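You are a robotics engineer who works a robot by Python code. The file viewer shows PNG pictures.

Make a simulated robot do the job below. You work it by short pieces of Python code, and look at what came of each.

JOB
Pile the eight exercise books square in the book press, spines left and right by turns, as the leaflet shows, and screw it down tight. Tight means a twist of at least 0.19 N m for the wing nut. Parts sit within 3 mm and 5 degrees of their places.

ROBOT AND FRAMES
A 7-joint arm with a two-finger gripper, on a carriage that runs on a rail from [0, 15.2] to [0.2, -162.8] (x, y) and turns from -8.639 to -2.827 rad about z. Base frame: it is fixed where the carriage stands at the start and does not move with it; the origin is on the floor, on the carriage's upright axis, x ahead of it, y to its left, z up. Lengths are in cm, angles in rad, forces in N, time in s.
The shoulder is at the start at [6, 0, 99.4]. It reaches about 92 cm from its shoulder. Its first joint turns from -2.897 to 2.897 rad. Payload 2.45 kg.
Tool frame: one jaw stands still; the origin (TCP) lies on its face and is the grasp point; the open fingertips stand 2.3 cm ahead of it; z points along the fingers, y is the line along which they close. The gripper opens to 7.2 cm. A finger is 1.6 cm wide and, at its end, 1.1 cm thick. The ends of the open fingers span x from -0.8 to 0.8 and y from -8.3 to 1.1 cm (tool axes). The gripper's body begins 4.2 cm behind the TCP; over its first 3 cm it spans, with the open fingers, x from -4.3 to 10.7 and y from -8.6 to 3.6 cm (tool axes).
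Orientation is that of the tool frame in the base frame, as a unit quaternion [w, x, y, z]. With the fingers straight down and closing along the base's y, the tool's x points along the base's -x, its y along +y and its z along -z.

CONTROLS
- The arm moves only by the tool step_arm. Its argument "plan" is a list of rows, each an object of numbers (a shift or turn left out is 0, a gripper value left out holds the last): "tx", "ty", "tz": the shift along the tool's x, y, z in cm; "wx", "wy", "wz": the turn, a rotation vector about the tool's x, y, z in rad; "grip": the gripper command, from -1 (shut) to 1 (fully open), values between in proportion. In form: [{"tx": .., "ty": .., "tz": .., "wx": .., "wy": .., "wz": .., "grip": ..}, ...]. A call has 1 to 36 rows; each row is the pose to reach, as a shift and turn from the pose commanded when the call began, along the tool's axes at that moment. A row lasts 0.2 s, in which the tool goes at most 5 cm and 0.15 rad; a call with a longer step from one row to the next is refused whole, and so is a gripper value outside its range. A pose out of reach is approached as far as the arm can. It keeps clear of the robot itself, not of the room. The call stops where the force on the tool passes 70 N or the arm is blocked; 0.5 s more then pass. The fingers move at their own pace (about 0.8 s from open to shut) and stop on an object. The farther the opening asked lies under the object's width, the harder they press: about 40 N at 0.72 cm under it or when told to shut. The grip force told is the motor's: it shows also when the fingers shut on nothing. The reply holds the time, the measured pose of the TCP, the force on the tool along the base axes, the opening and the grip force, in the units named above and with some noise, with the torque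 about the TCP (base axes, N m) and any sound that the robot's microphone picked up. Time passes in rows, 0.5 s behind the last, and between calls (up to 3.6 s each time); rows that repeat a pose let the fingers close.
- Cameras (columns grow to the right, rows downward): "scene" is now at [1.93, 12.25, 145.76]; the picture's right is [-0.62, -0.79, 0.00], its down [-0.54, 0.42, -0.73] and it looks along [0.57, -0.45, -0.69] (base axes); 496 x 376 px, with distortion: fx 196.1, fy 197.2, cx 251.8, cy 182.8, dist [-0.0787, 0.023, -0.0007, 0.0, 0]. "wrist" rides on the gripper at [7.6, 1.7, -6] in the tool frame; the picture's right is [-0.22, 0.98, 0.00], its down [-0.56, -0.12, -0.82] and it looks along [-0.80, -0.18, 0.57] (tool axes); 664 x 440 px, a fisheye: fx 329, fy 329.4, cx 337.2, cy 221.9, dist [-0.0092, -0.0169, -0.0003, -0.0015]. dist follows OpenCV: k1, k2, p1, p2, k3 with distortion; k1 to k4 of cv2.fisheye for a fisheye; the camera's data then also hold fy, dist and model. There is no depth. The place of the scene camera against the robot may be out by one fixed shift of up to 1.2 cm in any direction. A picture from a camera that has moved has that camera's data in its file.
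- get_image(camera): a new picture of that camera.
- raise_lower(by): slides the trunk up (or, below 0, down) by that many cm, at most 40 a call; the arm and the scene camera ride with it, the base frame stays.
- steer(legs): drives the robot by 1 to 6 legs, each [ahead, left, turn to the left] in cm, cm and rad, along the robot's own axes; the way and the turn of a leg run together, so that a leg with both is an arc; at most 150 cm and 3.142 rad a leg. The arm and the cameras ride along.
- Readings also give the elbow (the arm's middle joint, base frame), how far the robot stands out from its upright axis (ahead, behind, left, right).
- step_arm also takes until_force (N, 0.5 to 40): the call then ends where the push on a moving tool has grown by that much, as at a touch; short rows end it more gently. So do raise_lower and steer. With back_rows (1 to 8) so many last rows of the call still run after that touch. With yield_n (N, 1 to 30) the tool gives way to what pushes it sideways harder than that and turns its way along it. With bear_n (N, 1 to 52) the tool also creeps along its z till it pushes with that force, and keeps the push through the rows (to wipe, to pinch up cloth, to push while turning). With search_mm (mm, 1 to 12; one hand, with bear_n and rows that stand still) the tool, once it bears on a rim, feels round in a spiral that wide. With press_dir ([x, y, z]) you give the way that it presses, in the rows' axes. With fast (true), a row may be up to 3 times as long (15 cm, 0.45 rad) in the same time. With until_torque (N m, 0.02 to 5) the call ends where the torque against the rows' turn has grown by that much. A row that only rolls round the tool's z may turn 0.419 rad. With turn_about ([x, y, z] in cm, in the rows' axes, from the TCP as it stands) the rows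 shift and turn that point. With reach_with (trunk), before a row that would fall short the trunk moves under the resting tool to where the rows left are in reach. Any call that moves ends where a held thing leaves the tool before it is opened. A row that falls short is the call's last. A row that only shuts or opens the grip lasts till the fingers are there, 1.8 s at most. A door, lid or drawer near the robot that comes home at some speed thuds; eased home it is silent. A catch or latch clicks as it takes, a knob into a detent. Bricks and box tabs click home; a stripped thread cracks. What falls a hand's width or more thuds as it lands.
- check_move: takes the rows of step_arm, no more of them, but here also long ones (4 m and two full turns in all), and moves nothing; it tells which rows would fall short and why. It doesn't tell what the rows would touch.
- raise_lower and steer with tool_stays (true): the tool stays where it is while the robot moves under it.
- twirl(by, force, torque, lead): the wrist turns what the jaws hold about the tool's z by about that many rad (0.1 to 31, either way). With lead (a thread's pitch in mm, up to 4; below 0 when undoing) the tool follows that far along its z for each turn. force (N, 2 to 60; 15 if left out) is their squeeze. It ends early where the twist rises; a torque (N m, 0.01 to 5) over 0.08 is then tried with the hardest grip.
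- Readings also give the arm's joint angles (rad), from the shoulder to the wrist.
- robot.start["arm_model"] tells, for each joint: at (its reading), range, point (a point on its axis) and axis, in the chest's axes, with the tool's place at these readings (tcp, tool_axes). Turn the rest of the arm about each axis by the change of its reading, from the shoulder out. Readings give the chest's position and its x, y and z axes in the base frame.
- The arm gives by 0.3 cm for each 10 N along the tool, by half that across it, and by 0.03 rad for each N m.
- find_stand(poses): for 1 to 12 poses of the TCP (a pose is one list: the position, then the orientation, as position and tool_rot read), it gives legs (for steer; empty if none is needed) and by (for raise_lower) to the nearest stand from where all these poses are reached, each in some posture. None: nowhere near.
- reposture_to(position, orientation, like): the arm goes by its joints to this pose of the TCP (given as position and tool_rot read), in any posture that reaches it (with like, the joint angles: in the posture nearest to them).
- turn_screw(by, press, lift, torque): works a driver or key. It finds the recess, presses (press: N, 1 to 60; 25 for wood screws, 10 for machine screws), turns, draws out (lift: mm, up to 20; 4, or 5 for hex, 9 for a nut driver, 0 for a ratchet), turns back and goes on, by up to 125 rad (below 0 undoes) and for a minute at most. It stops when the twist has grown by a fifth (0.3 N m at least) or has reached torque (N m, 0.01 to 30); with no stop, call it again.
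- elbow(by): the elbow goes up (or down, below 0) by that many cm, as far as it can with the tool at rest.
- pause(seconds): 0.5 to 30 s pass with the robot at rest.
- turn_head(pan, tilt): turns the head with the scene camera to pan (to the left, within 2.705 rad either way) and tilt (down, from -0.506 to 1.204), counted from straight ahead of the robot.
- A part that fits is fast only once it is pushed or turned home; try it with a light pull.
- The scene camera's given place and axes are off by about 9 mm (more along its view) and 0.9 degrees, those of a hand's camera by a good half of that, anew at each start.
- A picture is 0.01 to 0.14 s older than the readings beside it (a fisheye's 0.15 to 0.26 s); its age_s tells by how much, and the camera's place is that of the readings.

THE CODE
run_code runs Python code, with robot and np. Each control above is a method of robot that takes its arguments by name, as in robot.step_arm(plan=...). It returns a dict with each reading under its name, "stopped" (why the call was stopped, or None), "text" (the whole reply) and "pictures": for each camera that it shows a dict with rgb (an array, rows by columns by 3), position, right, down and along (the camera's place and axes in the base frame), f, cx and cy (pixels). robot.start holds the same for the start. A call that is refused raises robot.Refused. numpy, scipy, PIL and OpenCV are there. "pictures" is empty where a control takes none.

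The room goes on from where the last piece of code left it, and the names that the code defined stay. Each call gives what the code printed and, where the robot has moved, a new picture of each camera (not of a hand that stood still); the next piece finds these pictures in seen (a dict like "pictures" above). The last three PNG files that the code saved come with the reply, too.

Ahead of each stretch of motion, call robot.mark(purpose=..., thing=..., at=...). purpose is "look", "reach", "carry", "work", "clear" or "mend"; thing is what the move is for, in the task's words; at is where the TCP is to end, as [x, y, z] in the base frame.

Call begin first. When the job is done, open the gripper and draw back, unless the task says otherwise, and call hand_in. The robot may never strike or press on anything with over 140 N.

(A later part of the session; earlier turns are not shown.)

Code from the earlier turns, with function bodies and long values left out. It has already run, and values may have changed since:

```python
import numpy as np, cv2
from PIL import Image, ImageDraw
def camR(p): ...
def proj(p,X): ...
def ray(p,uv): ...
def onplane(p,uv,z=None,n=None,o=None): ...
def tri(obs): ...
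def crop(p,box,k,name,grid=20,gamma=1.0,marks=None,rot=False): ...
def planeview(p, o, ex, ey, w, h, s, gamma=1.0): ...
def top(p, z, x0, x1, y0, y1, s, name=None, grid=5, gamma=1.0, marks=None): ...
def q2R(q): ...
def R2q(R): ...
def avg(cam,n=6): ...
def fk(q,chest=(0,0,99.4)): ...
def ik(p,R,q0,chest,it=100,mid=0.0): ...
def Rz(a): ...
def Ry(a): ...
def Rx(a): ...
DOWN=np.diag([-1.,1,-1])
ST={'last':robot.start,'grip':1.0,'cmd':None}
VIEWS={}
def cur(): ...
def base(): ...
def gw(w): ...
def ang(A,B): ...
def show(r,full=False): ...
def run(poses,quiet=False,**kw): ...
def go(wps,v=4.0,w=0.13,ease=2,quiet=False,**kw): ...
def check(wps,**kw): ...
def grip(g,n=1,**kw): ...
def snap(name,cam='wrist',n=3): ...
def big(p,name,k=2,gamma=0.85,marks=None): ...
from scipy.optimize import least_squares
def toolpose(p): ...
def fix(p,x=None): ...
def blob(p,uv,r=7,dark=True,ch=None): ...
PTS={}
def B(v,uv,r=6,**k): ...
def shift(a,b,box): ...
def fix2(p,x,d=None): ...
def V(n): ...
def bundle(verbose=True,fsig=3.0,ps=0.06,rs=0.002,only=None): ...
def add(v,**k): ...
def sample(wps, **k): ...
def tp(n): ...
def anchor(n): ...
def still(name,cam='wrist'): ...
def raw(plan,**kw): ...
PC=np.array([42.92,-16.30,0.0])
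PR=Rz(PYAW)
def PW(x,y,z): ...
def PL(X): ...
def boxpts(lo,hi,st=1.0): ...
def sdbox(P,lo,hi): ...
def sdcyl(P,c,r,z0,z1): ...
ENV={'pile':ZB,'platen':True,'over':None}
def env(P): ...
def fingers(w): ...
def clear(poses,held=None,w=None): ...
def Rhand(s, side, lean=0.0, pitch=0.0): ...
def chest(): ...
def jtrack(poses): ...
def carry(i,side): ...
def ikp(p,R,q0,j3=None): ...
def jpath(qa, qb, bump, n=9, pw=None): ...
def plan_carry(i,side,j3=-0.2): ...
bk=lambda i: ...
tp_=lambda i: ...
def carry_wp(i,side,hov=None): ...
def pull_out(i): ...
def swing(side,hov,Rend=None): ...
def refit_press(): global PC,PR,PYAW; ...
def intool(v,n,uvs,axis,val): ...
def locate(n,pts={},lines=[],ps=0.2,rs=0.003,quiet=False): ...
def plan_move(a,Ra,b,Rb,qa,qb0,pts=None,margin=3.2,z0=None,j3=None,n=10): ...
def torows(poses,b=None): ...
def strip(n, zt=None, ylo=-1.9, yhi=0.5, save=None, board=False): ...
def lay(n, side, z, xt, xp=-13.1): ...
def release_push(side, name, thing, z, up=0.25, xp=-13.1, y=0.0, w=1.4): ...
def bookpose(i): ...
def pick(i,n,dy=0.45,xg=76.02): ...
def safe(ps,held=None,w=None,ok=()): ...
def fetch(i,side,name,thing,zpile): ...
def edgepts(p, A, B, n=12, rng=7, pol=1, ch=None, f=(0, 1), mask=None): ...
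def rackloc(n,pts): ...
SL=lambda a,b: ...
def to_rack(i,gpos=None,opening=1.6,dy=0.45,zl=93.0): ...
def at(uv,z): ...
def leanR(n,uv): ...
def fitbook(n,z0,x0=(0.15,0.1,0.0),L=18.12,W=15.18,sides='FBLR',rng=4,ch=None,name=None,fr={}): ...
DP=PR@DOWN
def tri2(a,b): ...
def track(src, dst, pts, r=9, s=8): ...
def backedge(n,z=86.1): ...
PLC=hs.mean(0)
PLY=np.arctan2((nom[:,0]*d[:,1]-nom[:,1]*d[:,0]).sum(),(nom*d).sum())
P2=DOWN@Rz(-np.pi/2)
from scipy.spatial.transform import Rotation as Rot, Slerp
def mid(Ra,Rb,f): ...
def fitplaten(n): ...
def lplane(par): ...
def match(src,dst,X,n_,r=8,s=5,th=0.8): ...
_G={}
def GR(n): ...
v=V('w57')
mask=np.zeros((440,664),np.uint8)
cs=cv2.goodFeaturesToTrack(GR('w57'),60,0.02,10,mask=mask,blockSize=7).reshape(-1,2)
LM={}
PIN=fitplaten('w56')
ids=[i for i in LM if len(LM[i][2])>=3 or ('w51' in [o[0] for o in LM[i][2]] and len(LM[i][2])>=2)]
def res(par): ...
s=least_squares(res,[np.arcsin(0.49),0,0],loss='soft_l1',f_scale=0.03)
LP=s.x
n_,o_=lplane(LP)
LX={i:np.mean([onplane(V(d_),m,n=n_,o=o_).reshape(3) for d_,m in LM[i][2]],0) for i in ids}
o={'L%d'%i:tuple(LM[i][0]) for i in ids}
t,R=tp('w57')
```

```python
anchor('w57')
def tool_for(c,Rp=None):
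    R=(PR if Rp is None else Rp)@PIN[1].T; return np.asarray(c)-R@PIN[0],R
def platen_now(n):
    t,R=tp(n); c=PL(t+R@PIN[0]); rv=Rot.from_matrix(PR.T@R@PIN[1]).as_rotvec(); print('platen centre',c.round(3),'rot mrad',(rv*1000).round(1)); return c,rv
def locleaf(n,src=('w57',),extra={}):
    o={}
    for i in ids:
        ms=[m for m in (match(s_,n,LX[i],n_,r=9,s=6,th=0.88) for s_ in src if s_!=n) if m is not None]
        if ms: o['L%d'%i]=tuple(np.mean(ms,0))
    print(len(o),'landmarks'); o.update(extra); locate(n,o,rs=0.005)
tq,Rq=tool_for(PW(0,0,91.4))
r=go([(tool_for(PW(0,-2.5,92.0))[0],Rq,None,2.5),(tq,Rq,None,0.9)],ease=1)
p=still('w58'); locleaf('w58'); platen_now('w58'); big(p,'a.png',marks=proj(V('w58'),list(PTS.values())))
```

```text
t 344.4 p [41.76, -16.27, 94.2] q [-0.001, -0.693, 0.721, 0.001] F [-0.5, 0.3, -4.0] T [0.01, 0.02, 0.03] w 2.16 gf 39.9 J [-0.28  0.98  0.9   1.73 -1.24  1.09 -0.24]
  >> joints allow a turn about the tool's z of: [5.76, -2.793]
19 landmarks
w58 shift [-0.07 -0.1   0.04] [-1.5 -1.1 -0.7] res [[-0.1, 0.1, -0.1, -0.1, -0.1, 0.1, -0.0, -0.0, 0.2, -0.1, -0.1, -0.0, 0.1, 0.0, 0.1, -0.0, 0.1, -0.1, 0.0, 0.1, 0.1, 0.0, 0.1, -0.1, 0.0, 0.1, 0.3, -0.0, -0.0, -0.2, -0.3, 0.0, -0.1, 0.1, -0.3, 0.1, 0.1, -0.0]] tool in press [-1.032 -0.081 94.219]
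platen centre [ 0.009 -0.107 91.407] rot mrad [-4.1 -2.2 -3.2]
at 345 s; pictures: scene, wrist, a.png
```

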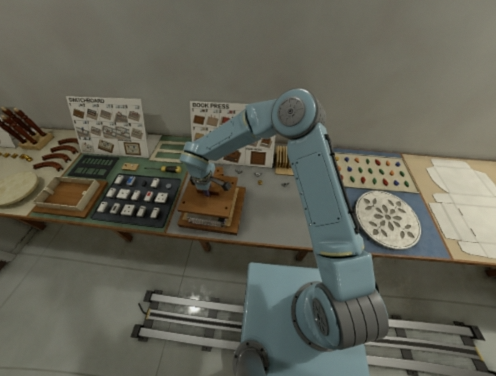

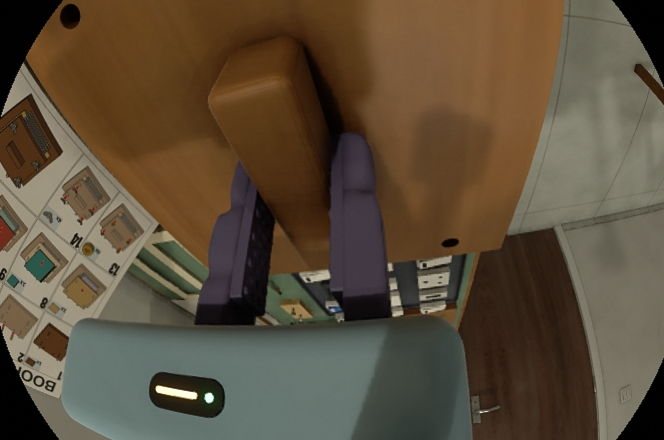

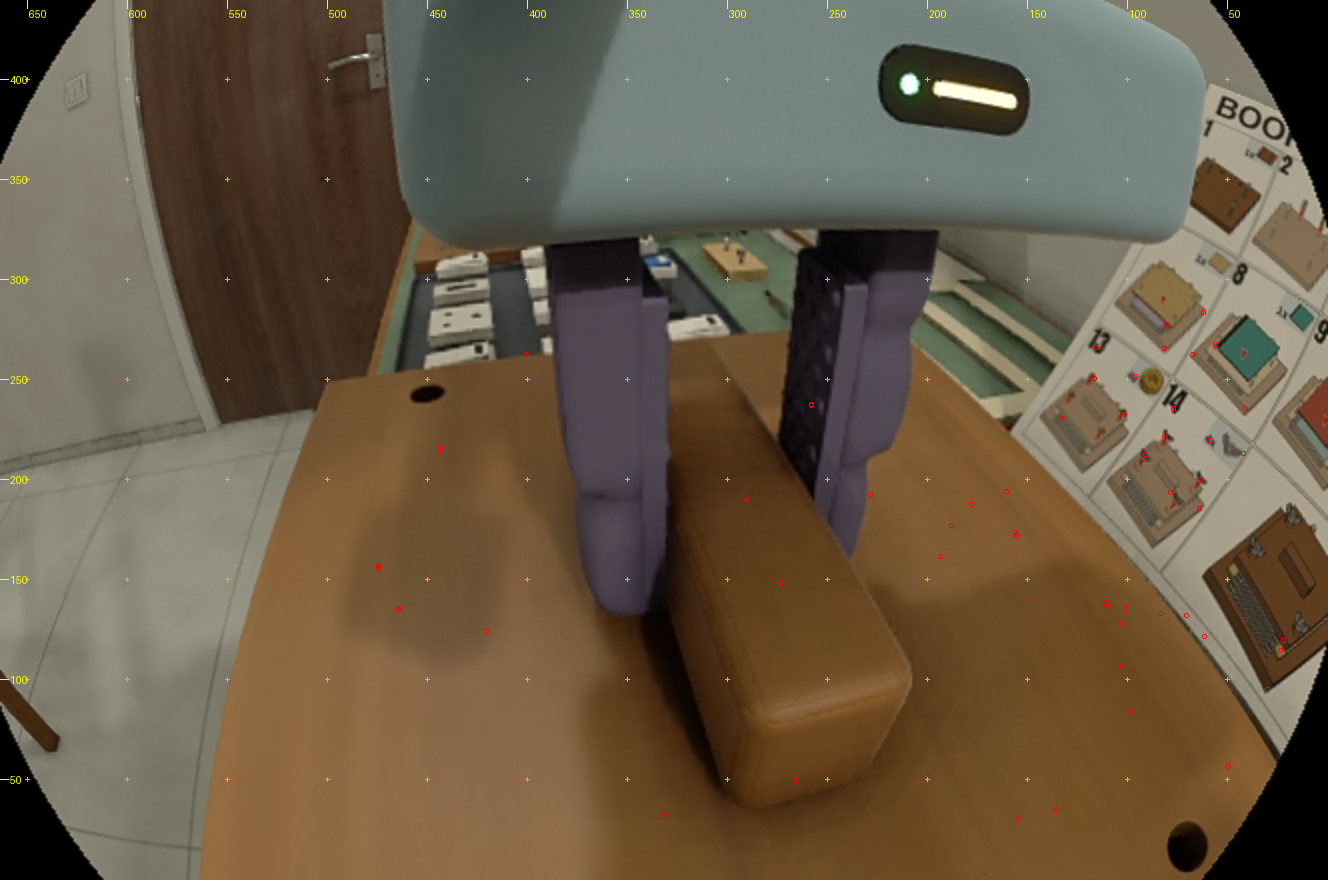

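```python
anchor('w58')
T=lambda x,y,z:tool_for(PW(x,y,z))[0]
r=go([(T(-0.03,0.0,91.05),Rq,None,0.3),(T(-0.03,0.0,90.2),Rq,None,0.25),(T(-0.04,0.0,87.15),Rq,None,0.4)],ease=1,until_force=6)
p=still('w59'); print(ST['last']['wrist_force']); locleaf('w59',('w58',)); platen_now('w59'); big(p,'a.png',marks=proj(V('w59'),list(PTS.values())))
```

```text
t: 348.1
position: [41.54, -16.2, 90.63]
tool_rot: [0.002, -0.693, 0.721, 0.004]
wrist_force: [0.9, -0.5, -3.9]
ft_torque: [-0.01, 0.01, 0.03]
gripper_width: 2.16
gripper_force: 39.7
joint angles: [-0.302, 1.037, 0.852, 1.731, -1.271, 1.012, -0.183]
elbow: [39.66, -42.65, 127.83]
joints allow a turn about the tool's z of: [5.76, -2.793]
trunk travel left (down, up): [-57.8, 1.2]
robot x, y, heading: [-0.39, -56.43, -0.001]
stands out: [49.6, 22.8, 92.5, 127.5]
chest position: [0.14, -56.26, 109.4]
chest axes: [[1.0, 0.0038, -0.0001], [-0.0038, 1.0, -0.0001], [0.0001, 0.0001, 1.0]]
head pan, tilt: [0.099, 0.951]
stopped in row 13: the force on the tool changed by as much as was asked; the commanded pose now lies on the row's line, as far along as the tool got
[-0.1, -1.4, -4.1]
17 landmarks
w59 shift [ 0.03 -0.03  0.  ] [-0.8 -0.6 -0.8] res [[-0.0, 0.1, -0.1, 0.2, 0.0, -0.1, 0.1, -0.2, 0.0, -0.1, 0.1, 0.1, 0.1, -0.2, 0.1, -0.1, -0.0, 0.1, -0.0, -0.1, -0.1, -0.1, -0.0, 0.1, 0.1, -0.1, -0.1, 0.1, -0.1, 0.3, -0.2, 0.2, 0.1, -0.1]] tool in press [-1.076  0.058 90.588]
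platen centre [-0.044  0.054 87.773] rot mrad [ 3.4  0.7 -2.6]
at 349 s; pictures: scene, wrist, a.png
```

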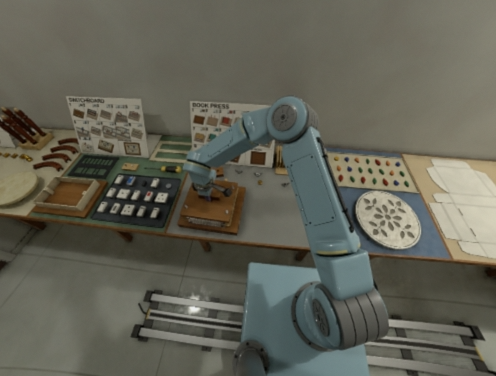

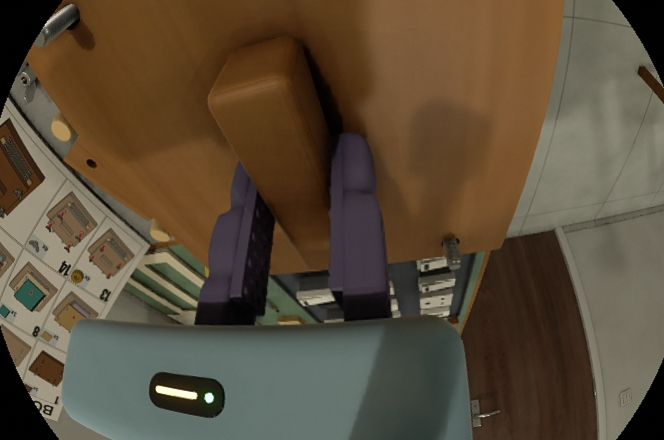

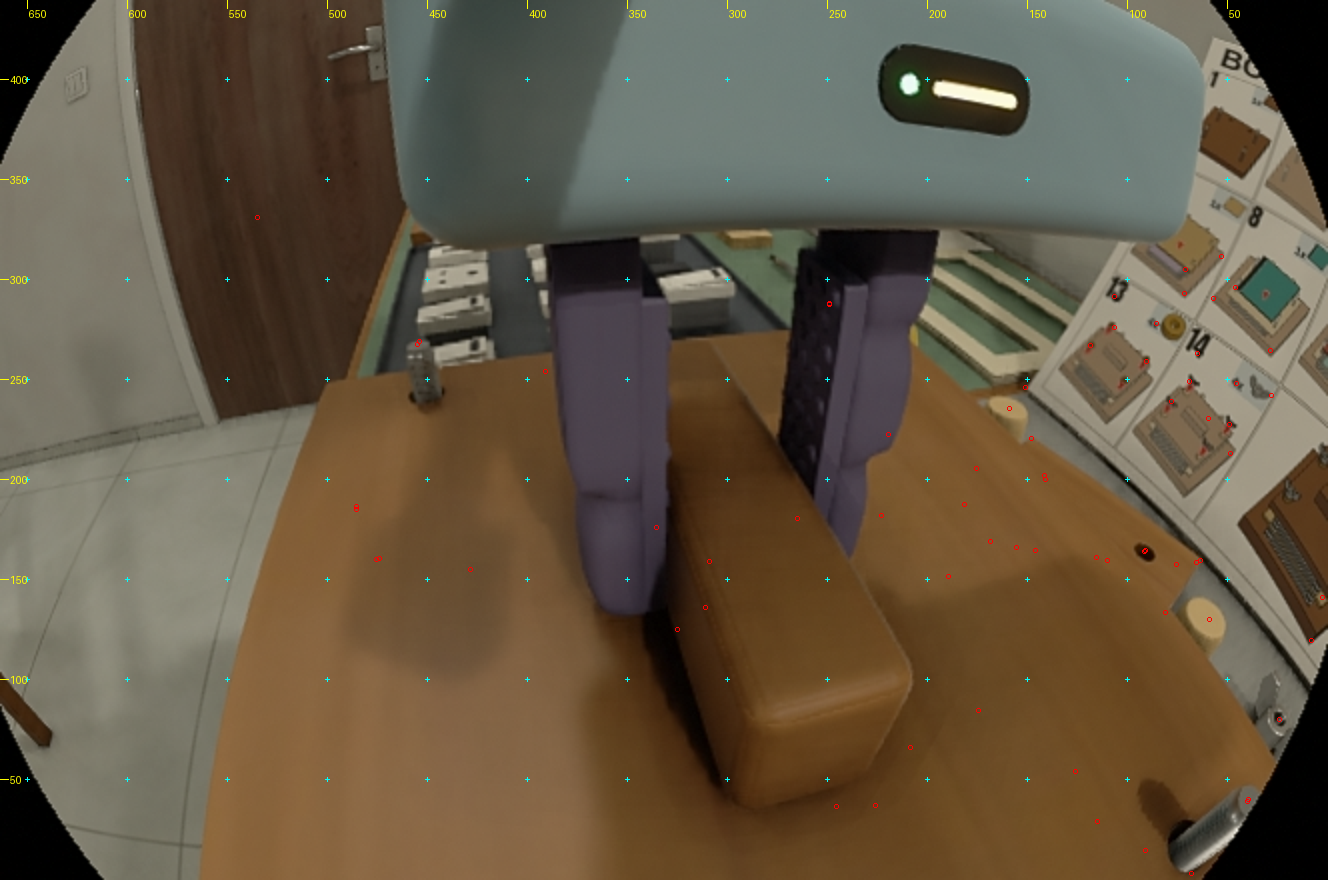

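```python
anchor('w59'); b,Rb=base()
r=run([(b+[0,0,-0.12],Rb,None),(b+[0,0,-0.22],Rb,None)]); print(r['wrist_force'])
ENV['pile']=87.6
def washer_pose(k,dy=0.0,dz=0.0): return np.array([PTS[k][0],PTS[k][1]+1.0+dy,80.52+dz])
robot.mark(purpose='clear',thing='platen',at=PW(-1.5,0,94.5).tolist())
b,Rb=base()
r=run([(b,Rb,gw(3.2))],quiet=True)
robot.mark(purpose='reach',thing='first brass washer',at=washer_pose('w1').tolist())
wp=[(b+PR@[-0.4,0,0.5],Rb,None,0.6),(b+PR@[-0.4,0,3.8],Rb,None,2.0),(PW(7,-9,94.5),mid(Rb,DOWN,0.5),None,3.5),(PW(15.5,-17,90),mid(Rb,DOWN,0.9),None,3.5),(washer_pose('w1',0.55,4.0),DOWN,None,2.5)]
ps=sample(wp,w=0.145); safe(ps[3:],None,3.2)
rr=robot.check_move(plan=torows(ps)); assert 'every row' in rr['text']
r=run(ps); p=still('w60'); big(p,'a.png',marks=proj(V('w60'),list(PTS.values())))
s=snap('s60','scene'); crop(s,(160,150,340,250),7,'b.png',grid=20,gamma=0.8)
```

```text
t 349.3 p [41.55, -16.13, 90.44] q [0.002, -0.693, 0.721, 0.004] F [0.3, -0.6, -3.0] T [-0.07, -0.02, -0.02] w 2.16 gf 40.2 J [-0.3   1.04  0.85  1.73 -1.27  1.01 -0.18]
  >> joints allow a turn about the tool's z of: [5.76, -2.793]
[0.3, -0.6, -3.0]
14 rows; clearances {}
t 353.6 p [59.49, -34.17, 84.58] q [0.002, -0.001, 1.0, 0.001] F [0.3, -0.2, -0.2] T [-0.01, 0.01, 0.0] w 3.16 gf 0.0 J [-0.04  1.11  0.58  1.53 -1.04  0.87  0.75]
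  >> joints allow a turn about the tool's z of: [4.014, -3.84]
at 354 s; pictures: scene, wrist, a.png, b.png
```

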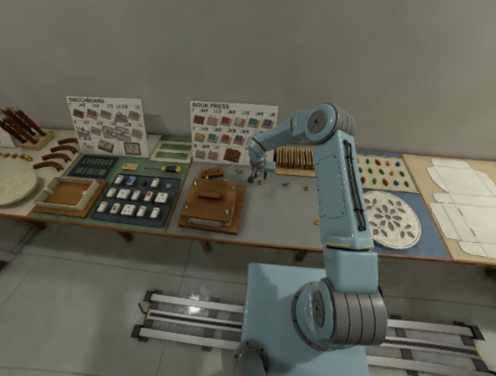

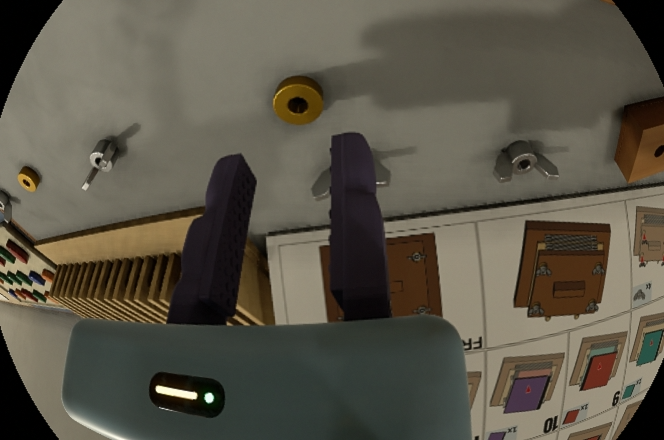

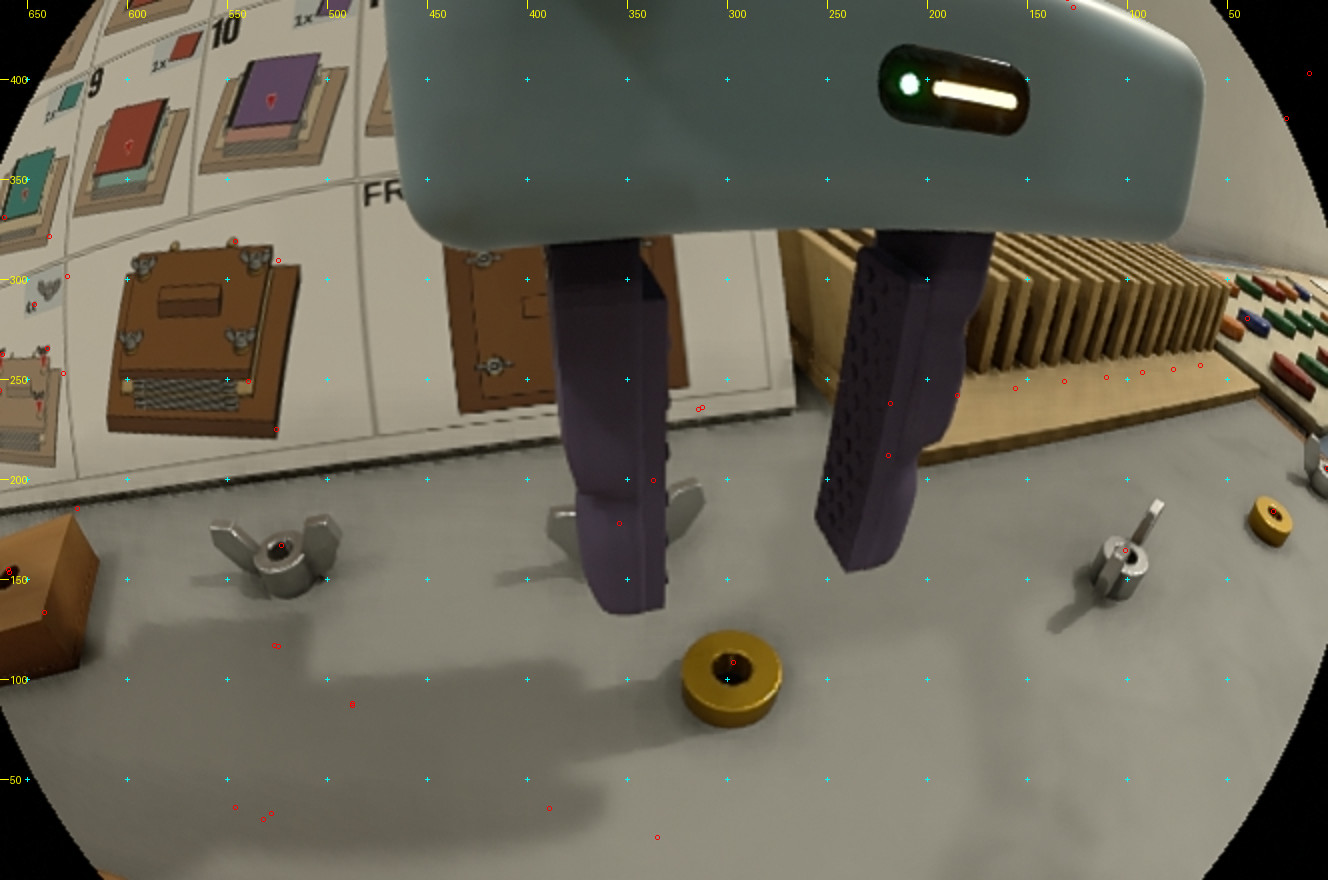

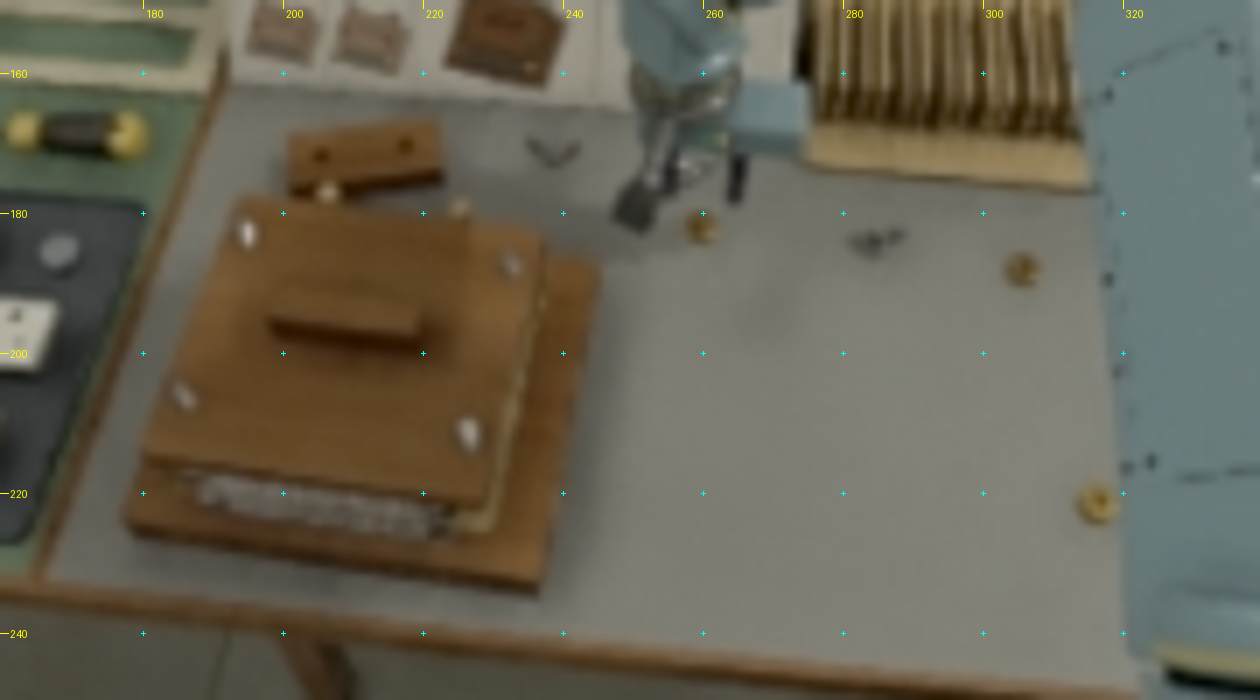

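```python
def gmask(w):
    m=np.full((440,664),255,np.uint8)
    cv2.fillPoly(m,[np.array([(55,312),(475,305),(480,440),(55,440)])],0)
    cv2.fillPoly(m,[np.array([(322,125),(385,125),(398,320),(322,320)])],0)
    return m
def fingermask(n,w):
    m=gmask(w); t,R=tp(n)
    Q=np.array([[x_,-w-y_,z_] for x_ in(-0.9,0.9) for y_,z_ in ((-0.1,2.4),(1.2,2.4),(-0.1,-4.2),(2.0,-4.2))])
    h=cv2.convexHull(proj(V(n),t+Q@R.T).astype(np.int32)); cv2.fillPoly(m,[h.reshape(-1,2)],0)
    yy,xx=np.mgrid[:440,:664]; m[(xx-337)**2+(yy-222)**2>325**2]=0
    return cv2.erode(m,np.ones((19,19),np.uint8))
n_,o_=lplane(LP); up_=np.cross(n_,[0,1,0]); up_*=np.sign(up_[2])
LMS=[]
def addleaf(n,w,N=60):
    v=V(n); yy,xx=np.mgrid[0:440:2,0:664:2]; uv=np.c_[xx.ravel(),yy.ravel()].astype(float)
    X=onplane(v,uv,n=n_,o=o_); h=(X-o_)@up_; fw=((X-v['position'])*ray(v,uv)).sum(1)>0
    ok=(fw&(X[:,1]<-0.3)&(X[:,1]>-41)&(h>1.5)&(h<29)).reshape(xx.shape)
    m=cv2.resize(ok.astype(np.uint8)*255,(664,440),interpolation=cv2.INTER_NEAREST)&fingermask(n,w)
    cs=cv2.goodFeaturesToTrack(GR(n),N,0.03,12,mask=m,blockSize=7).reshape(-1,2)
    for c in cs: LMS.append((n,onplane(v,c.astype(float),n=n_,o=o_).reshape(3),n_))
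    print(n,len(cs))
addleaf('w52',1.4); addleaf('w54',7.2); addleaf('w55',3.2); addleaf('w51',1.4,30)
def autoloc(n,w,extra={},rs=0.005,s=8,verbose=False):
    m=fingermask(n,w); o={}
    VIEWS[n]  # must exist
    for i,(src,X,nn) in enumerate(LMS):
        if src==n: continue
        uv=proj(V(n),X[None])[0]
        if not(0<uv[0]<663 and 0<uv[1]<439) or m[int(uv[1]),int(uv[0])]==0: continue
        q=match(src,n,X,nn,r=9,s=s,th=0.88)
        if q is not None: PTS['_%d'%i]=X; o['_%d'%i]=tuple(q)
    o.update(extra)
    import io,contextlib
    with contextlib.redirect_stdout(io.StringIO()):
        locate(n,o,rs=rs)
        e={k:np.linalg.norm(proj(V(n),PTS[k][None])[0]-np.array(o[k])) for k in o}
        o2={k:o[k] for k in o if e[k]<0.9 or k in extra}
        locate(n,o2,rs=rs)
    e=np.array([np.linalg.norm(proj(V(n),PTS[k][None])[0]-np.array(o2[k])) for k in o2])
    t0=toolpose(VIEWS[n])[0]; t,R=tp(n)
    print(n,len(o2),'of',len(o),'rms %.2f'%np.sqrt((e**2).mean()),'tool',t.round(3),'press',PL(t).round(3),'shift',(t-t0).round(2))
    for k in list(PTS):
        if k.startswith('_'): del PTS[k]
for i in ids: PTS.pop('L%d'%i,None)
autoloc('w60',3.2)
v=V('w60'); crop(v,(265,65,335,135),14,'a.png',grid=10,marks=proj(v,list(PTS.values())))
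crop(v,(485,130,570,195),12,'b.png',grid=10,marks=proj(v,list(PTS.values())))
crop(v,(70,125,130,200),12,'c.png',grid=10,marks=proj(v,list(PTS.values())))
```

```text
w52 51
w54 33
w55 6
w51 29
w60 15 of 15 rms 0.29 tool [ 59.615 -34.153  84.462] press [ 17.431 -17.256  84.462] shift [ 0.18 -0.08  0.  ]
at 354 s; pictures: a.png, b.png, c.png
```

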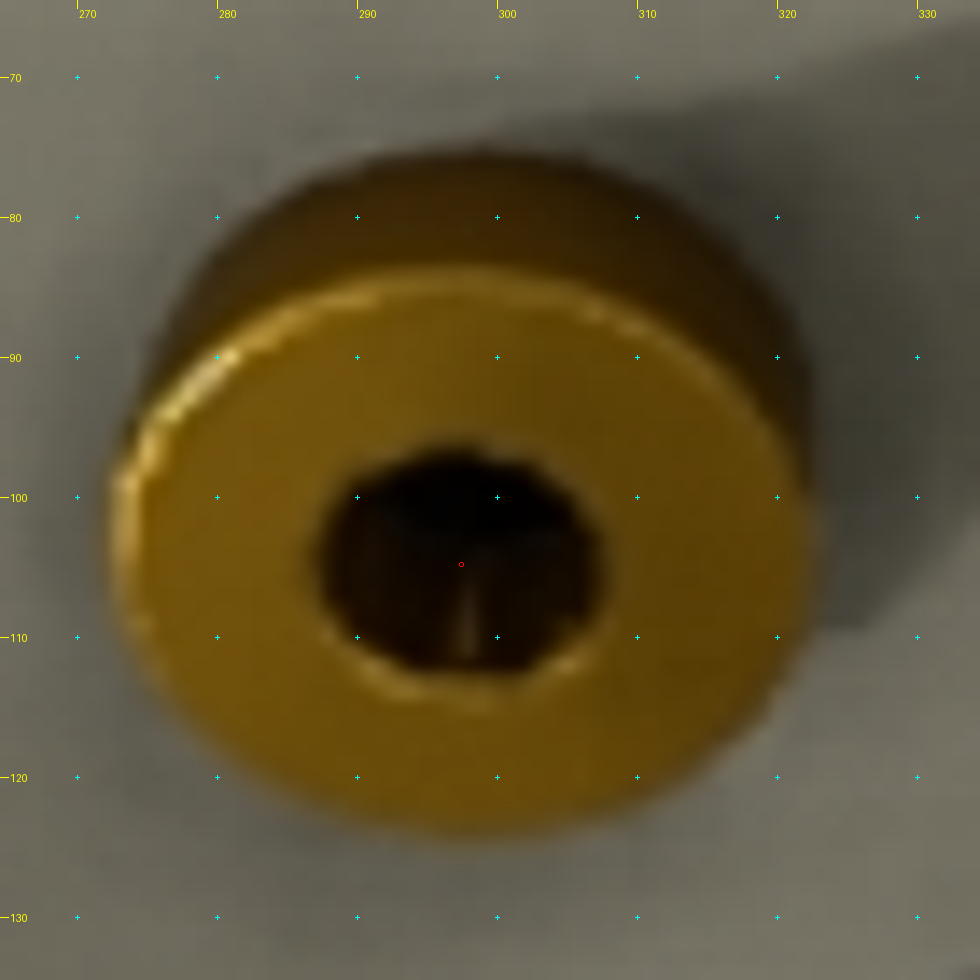

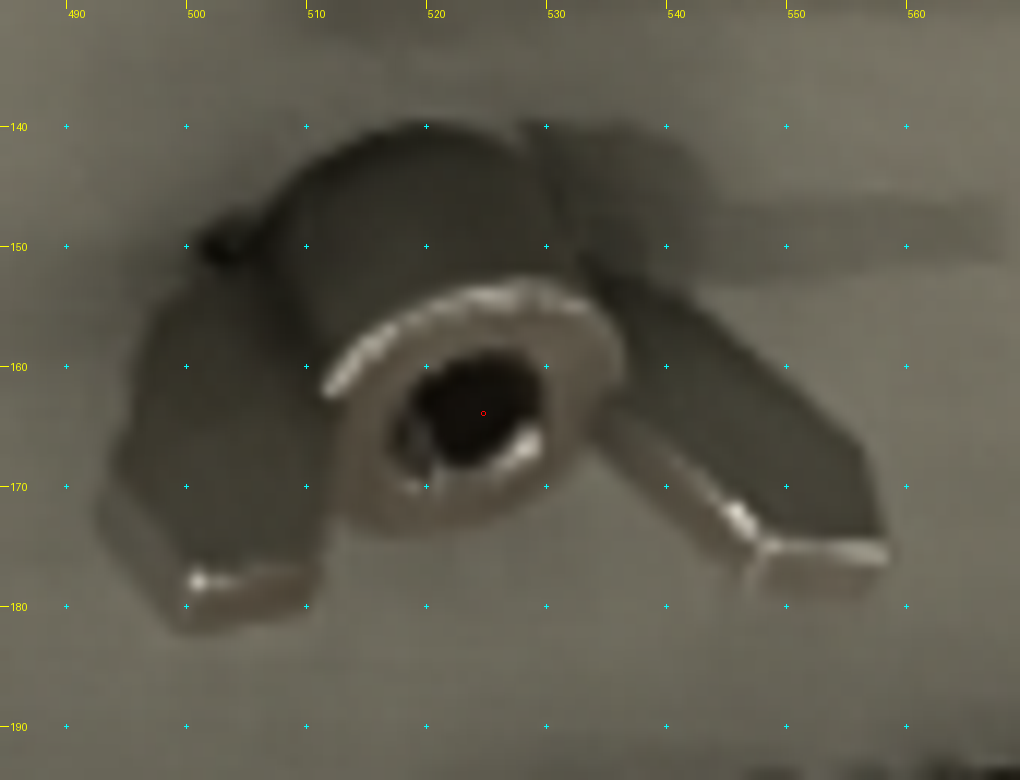

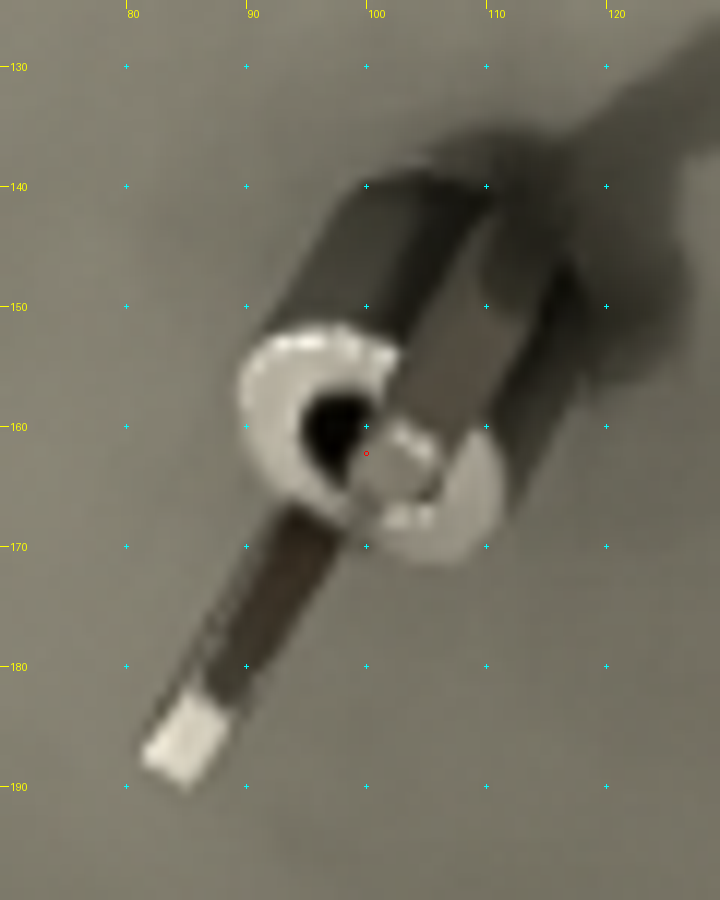

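```python
v=V('w60')
Q=onplane(v,np.array([(272.3,102),(322.7,105),(297,83.3),(298,124.6),(287,104),(307.7,105),(297,96.3),(297.5,113.5)]),z=78.72)
print('outer',np.linalg.norm(Q[0]-Q[1]),np.linalg.norm(Q[2]-Q[3]),'hole',np.linalg.norm(Q[4]-Q[5]),np.linalg.norm(Q[6]-Q[7]),Q[:4].mean(0),Q[4:].mean(0))
print('foot',onplane(v,np.array([298,75.0]),z=78.1),Q[2])
# wing nut n1: rectify its wing plane
c=onplane(v,np.array([523.3,163.8]),z=79.1).reshape(3); print(c)
# wing tips (top face centres) in two views
tipsA=[(504.5,179.5),(552.5,177)]
for zz_ in (79.9,80.1,80.3):
    T_=onplane(v,np.array(tipsA),z=zz_); print(zz_,T_.mean(0).round(2),np.linalg.norm(T_[0]-T_[1]).round(2),np.degrees(np.arctan2(*(T_[1]-T_[0])[1::-1])).round(1))
v=V('w55'); c3=onplane(v,np.array([86.2,149.8]),z=79.1).reshape(3); print(c3, onplane(V('w60'),np.array([100.2,161.5]),z=79.1))
T3=onplane(V('w60'),np.array([(102.5,163),(84.8,186.2)]),z=80.1); print(T3,T3.mean(0)); d3=(T3[1]-T3[0]); d3/=np.linalg.norm(d3); print(np.degrees(np.arctan2(d3[1],d3[0])))
ims=[]
for n,cc,dd in (('w55',c3,d3),('w56',c3,d3)):
    o=np.r_[cc[:2],80.6]-2.5*dd
    im=Image.fromarray(planeview(V(n),o,dd,np.array([0,0,-1.0]),5,3,160,0.8)); D=ImageDraw.Draw(im)
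    for a_ in np.arange(0,5.01,0.5):
        for b_ in np.arange(0,3.01,0.5): D.ellipse([a_*160-1,b_*160-1,a_*160+1,b_*160+1],fill=(0,255,255))
    ims.append(np.array(im))
Image.fromarray(np.vstack(ims)).save('a.png')
```

```text
outer 2.1844454903566874 2.2302373920631324 hole 0.8979896458745222 0.9299558031374963 [ 59.614 -35.715  78.72 ] [ 59.649 -35.732  78.72 ]
foot [ 58.53  -35.429  78.1  ] [ 58.58  -35.431  78.72 ]
[ 64.912 -24.711  79.1  ]
79.9 [ 65.21 -24.55  79.9 ] 3.17 85.9
80.1 [ 64.96 -24.7   80.1 ] 3.11 85.9
80.3 [ 64.71 -24.85  80.3 ] 3.05 85.9
[ 59.298 -47.929  79.1  ] [ 59.299 -47.776  79.1  ]
[[ 58.798 -46.364  80.1  ]
 [ 59.883 -49.345  80.1  ]] [ 59.341 -47.855  80.1  ]
-69.99954708978409
at 354 s; pictures: a.png
```

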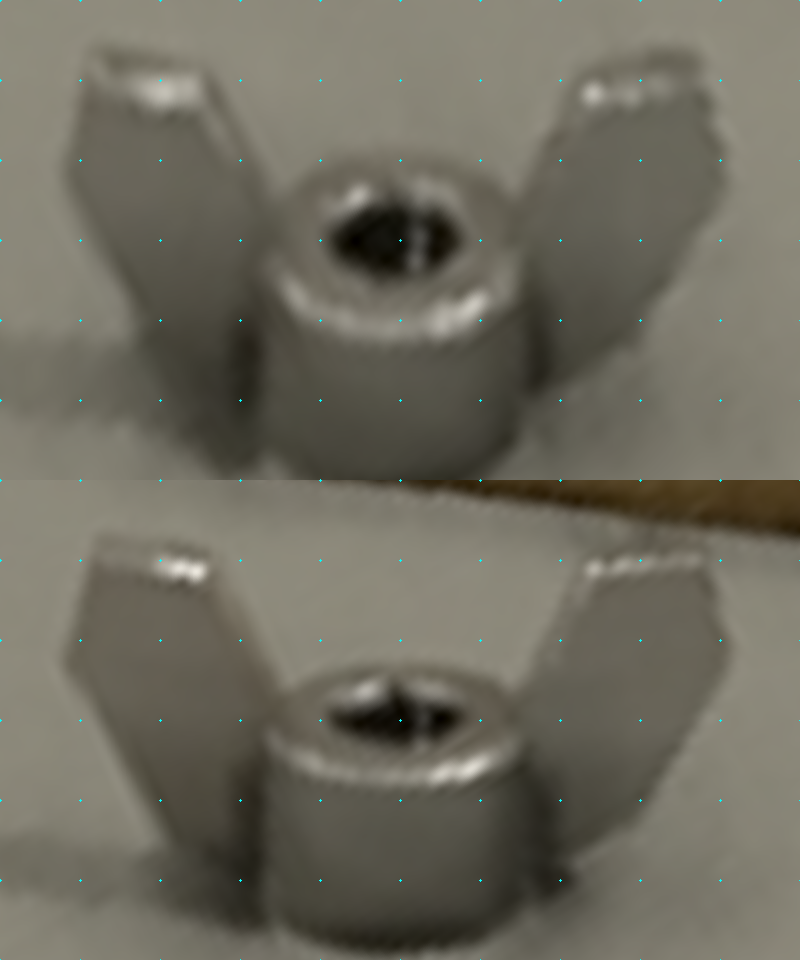

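```python
STUD={'FL':(-5.8,8.27),'FR':(-5.8,-8.27),'BL':(5.8,8.27),'BR':(5.8,-8.27)}
def grab_washer(n,c,R=DOWN):
    anchor(n); g=np.array([c[0],c[1],80.55])+R@[0,1.1,0]; yv=R[:,1]
    wp=[(g+0.47*yv+[0,0,1.2],R,None,1.5),(g+0.42*yv+[0,0,0.05],R,None,0.7),(g+0.02*yv,R,None,0.4)]
    ps=sample(wp,ease=1)+[(wp[-1][0],R,-1.0)]*3
    r=run(ps); p=still(n+'g'); return r
def ringfit(n,c,rad_,zt,rng=4):
    # circle of known radius in the tool plane z=zt: centre in tool axes
    v=V(n); t,R=tp(n); c=np.array(c,float); G=GR(n)
    from scipy.ndimage import map_coordinates
    for it in range(3):
        P=[]
        for a in np.linspace(0,2*np.pi,32,endpoint=False):
            rr=rad_+np.linspace(-0.16,0.16,33); Q=np.c_[c[0]+rr*np.cos(a),c[1]+rr*np.sin(a),np.full(33,zt)]
            uv=proj(v,t+Q@R.T); pr=map_coordinates(G,[uv[:,1],uv[:,0]],order=3); d=np.gradient(pr); k=np.argmax(d[2:-2])+2; P.append(Q[k,:2])
        P=np.array(P); s=least_squares(lambda q:np.linalg.norm(P-q[:2],axis=1)-q[2],[c[0],c[1],rad_],loss='cauchy',f_scale=0.015); c=s.x[:2]
    return s.x
r=grab_washer('w60',(59.63,-35.72))
print(ST['last']['wrist_force']); autoloc('w60g',2.2)
v=V('w60g'); crop(v,(230,100,370,220),8,'a.png',grid=10,marks=proj(v,list(PTS.values())))
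```

```text
t 356.6 p [59.57, -34.57, 80.67] q [-0.003, -0.001, 1.0, 0.001] F [0.2, 0.0, 1.0] T [-0.01, -0.01, -0.01] w 2.06 gf 39.6 J [-0.05  1.18  0.55  1.5  -1.05  0.82  0.77]
  >> mean force: [0.25, 0.17, 0.16]
  >> joints allow a turn about the tool's z of: [3.84, -3.84]
[-0.3, -0.2, -0.1]
w60g 3 of 3 rms 0.13 tool [ 59.658 -34.562  80.551] press [ 17.489 -17.663  80.551] shift [ 0.12  0.07 -0.1 ]
at 357 s; pictures: scene, wrist, a.png
```

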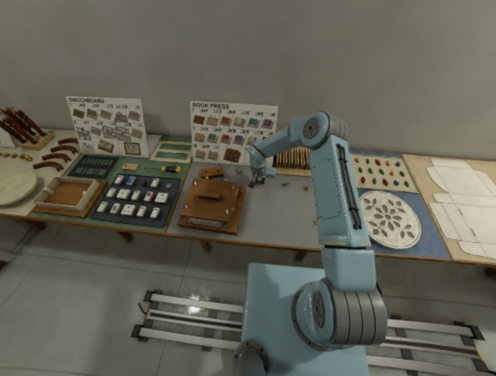

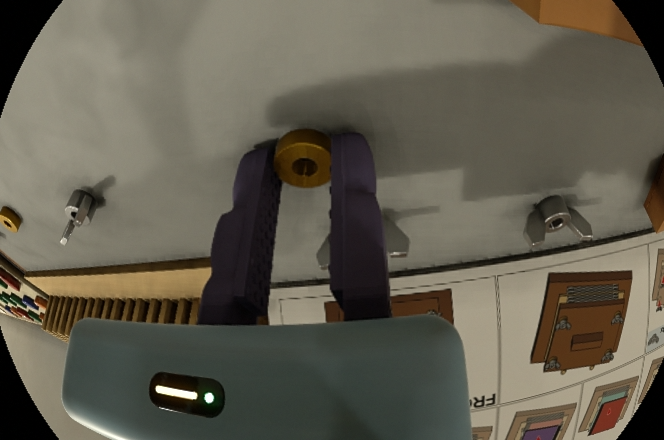

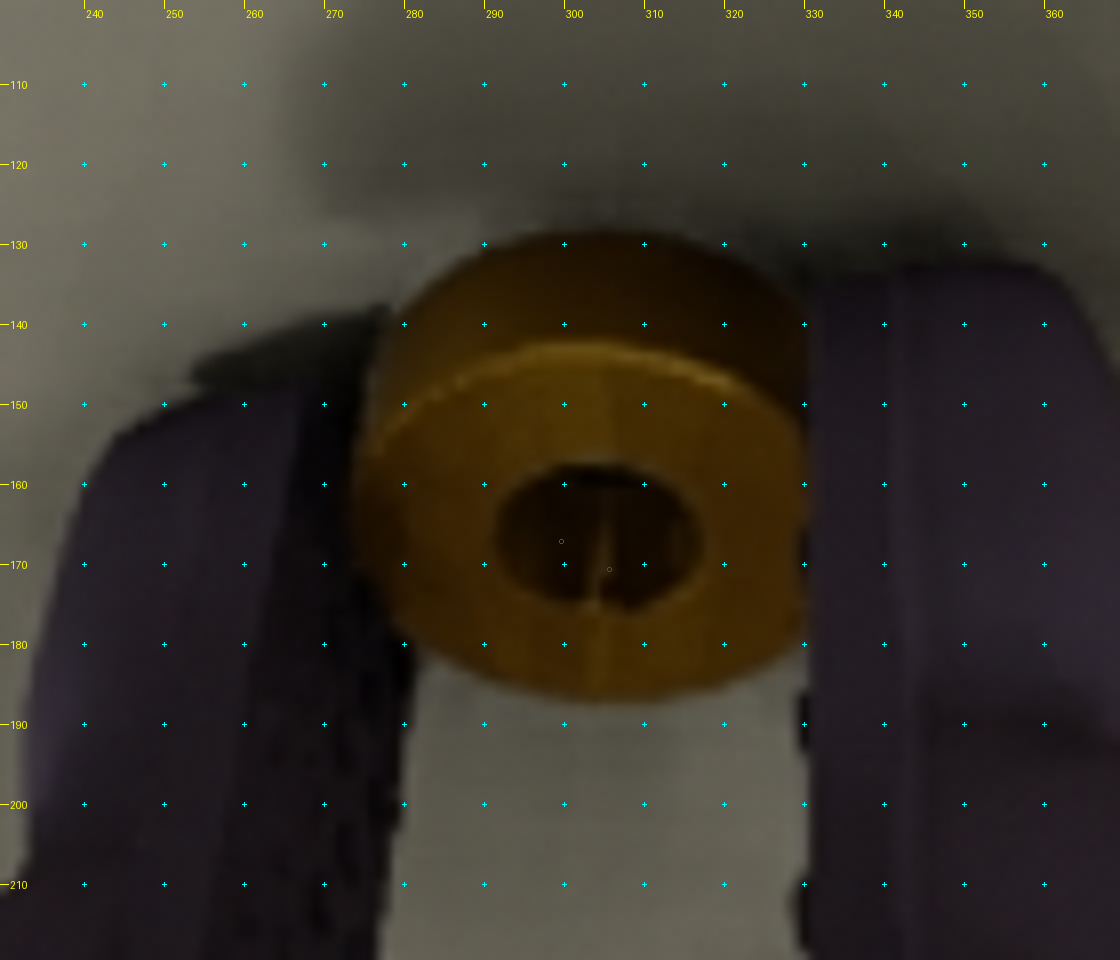

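```python
_env0=env
def env(P):
    d=_env0(P); L=np.array([PL(x) for x in P]) if np.ndim(PL(P[0]))==1 and False else (P-np.r_[PC[:2],0])@PR
    d['plat']=sdbox(L,(-9.15,-9.85,86),(9.15,9.85,87.6)); d['handle']=sdbox(L,(-1.1,-4.6,87),(1.1,4.6,90.25))
    d.pop('over',None)
    return d
print(env(np.array([PW(0,0,92.0)])))
def in_tool(n,uv,zt):
    v=V(n); t,R=tp(n); X=onplane(v,np.array(uv,float),n=R[:,2],o=t+zt*R[:,2]).reshape(3); return R.T@(X-t)
WIN=in_tool('w60g',(304.0,166.3),1.83); print(WIN)
def stud_hover(k,IN,zb,h,R):
    # tool pose with the held thing's axis (IN, tool axes) on the stud, its underside (tool z = zb) h over the stud's top
    return PW(*STUD[k],89.36+h)-R@np.array([IN[0],IN[1],zb])
hv=stud_hover('BL',WIN,2.43,0.6,DP); print(hv,PL(hv))
b,Rb=base()
wp=[(b+[0,0,2.5],Rb,None,1.5),(PW(14.5,-11,90.5),mid(Rb,DP,0.5),None,4.0),(PW(9.5,3.5,93.8),DP,None,4.0),(hv+[0,0,0.5],DP,None,2.0),(hv,DP,None,0.5)]
ps=sample(wp,ease=1); safe(ps[1:-4],None,2.1); print([PL(p[0]).round(1).tolist() for p in ps])
```

```text
{'table': array([14.]), 'base': array([11.05]), 'pile': array([4.4]), 'stud': array([10.121]), 'peg': array([11.037]), 'leaflet': array([30.102]), 'nuts': array([24.728]), 'wall': array([45.184]), 'plat': array([4.4]), 'handle': array([1.75])}
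[-0.001 -1.006  1.83 ]
[48.945 -7.22  92.39 ] [ 5.799  9.276 92.39 ]
9 rows; clearances {}
[[17.5, -17.7, 81.3], [17.4, -17.6, 82.8], [16.6, -15.7, 85.2], [15.5, -13.2, 88.0], [14.4, -10.5, 90.4], [13.1, -7.0, 91.4], [11.9, -3.4, 92.2], [10.6, 0.2, 93.0], [9.4, 3.4, 93.7], [8.4, 5.3, 93.5], [7.3, 6.9, 93.3], [6.3, 8.5, 93.0], [5.8, 9.3, 92.6], [5.8, 9.3, 92.4]]
at 357 s; pictures: none, as the robot has not moved
```

```python
robot.mark(purpose='carry',thing='first brass washer',at=(hv-[0,0,2.4]).tolist())
r=run(ps); p=still('w61'); autoloc('w61',2.1)
v=V('w61'); big(v,'a.png',marks=proj(v,list(PTS.values())))
def circ(c,r_,N=24): a=np.linspace(0,2*np.pi,N,endpoint=False); return np.asarray(c)+np.c_[r_*np.cos(a),r_*np.sin(a),0*a]
crop(v,(240,70,370,200),8,'b.png',grid=10,gamma=0.7,marks=proj(v,np.vstack([circ(PW(*STUD['BL'],87.55),0.52,12),circ(PW(*STUD['BL'],88.3),0.4,12)])))
```

```text
t 360.4 p [48.93, -7.11, 92.5] q [-0.002, 0.017, 1.0, 0.0] F [0.0, 0.4, -0.9] T [0.0, -0.03, 0.01] w 2.06 gf 39.7 J [-0.56  1.13  0.63  1.17 -1.    1.23  0.93]
  >> joints allow a turn about the tool's z of: [3.84, -4.014]
w61 25 of 25 rms 0.23 tool [48.883 -7.061 92.484] press [ 5.731  9.433 92.484] shift [ 0.01  0.03 -0.02]
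at 361 s; pictures: scene, wrist, a.png, b.png
```

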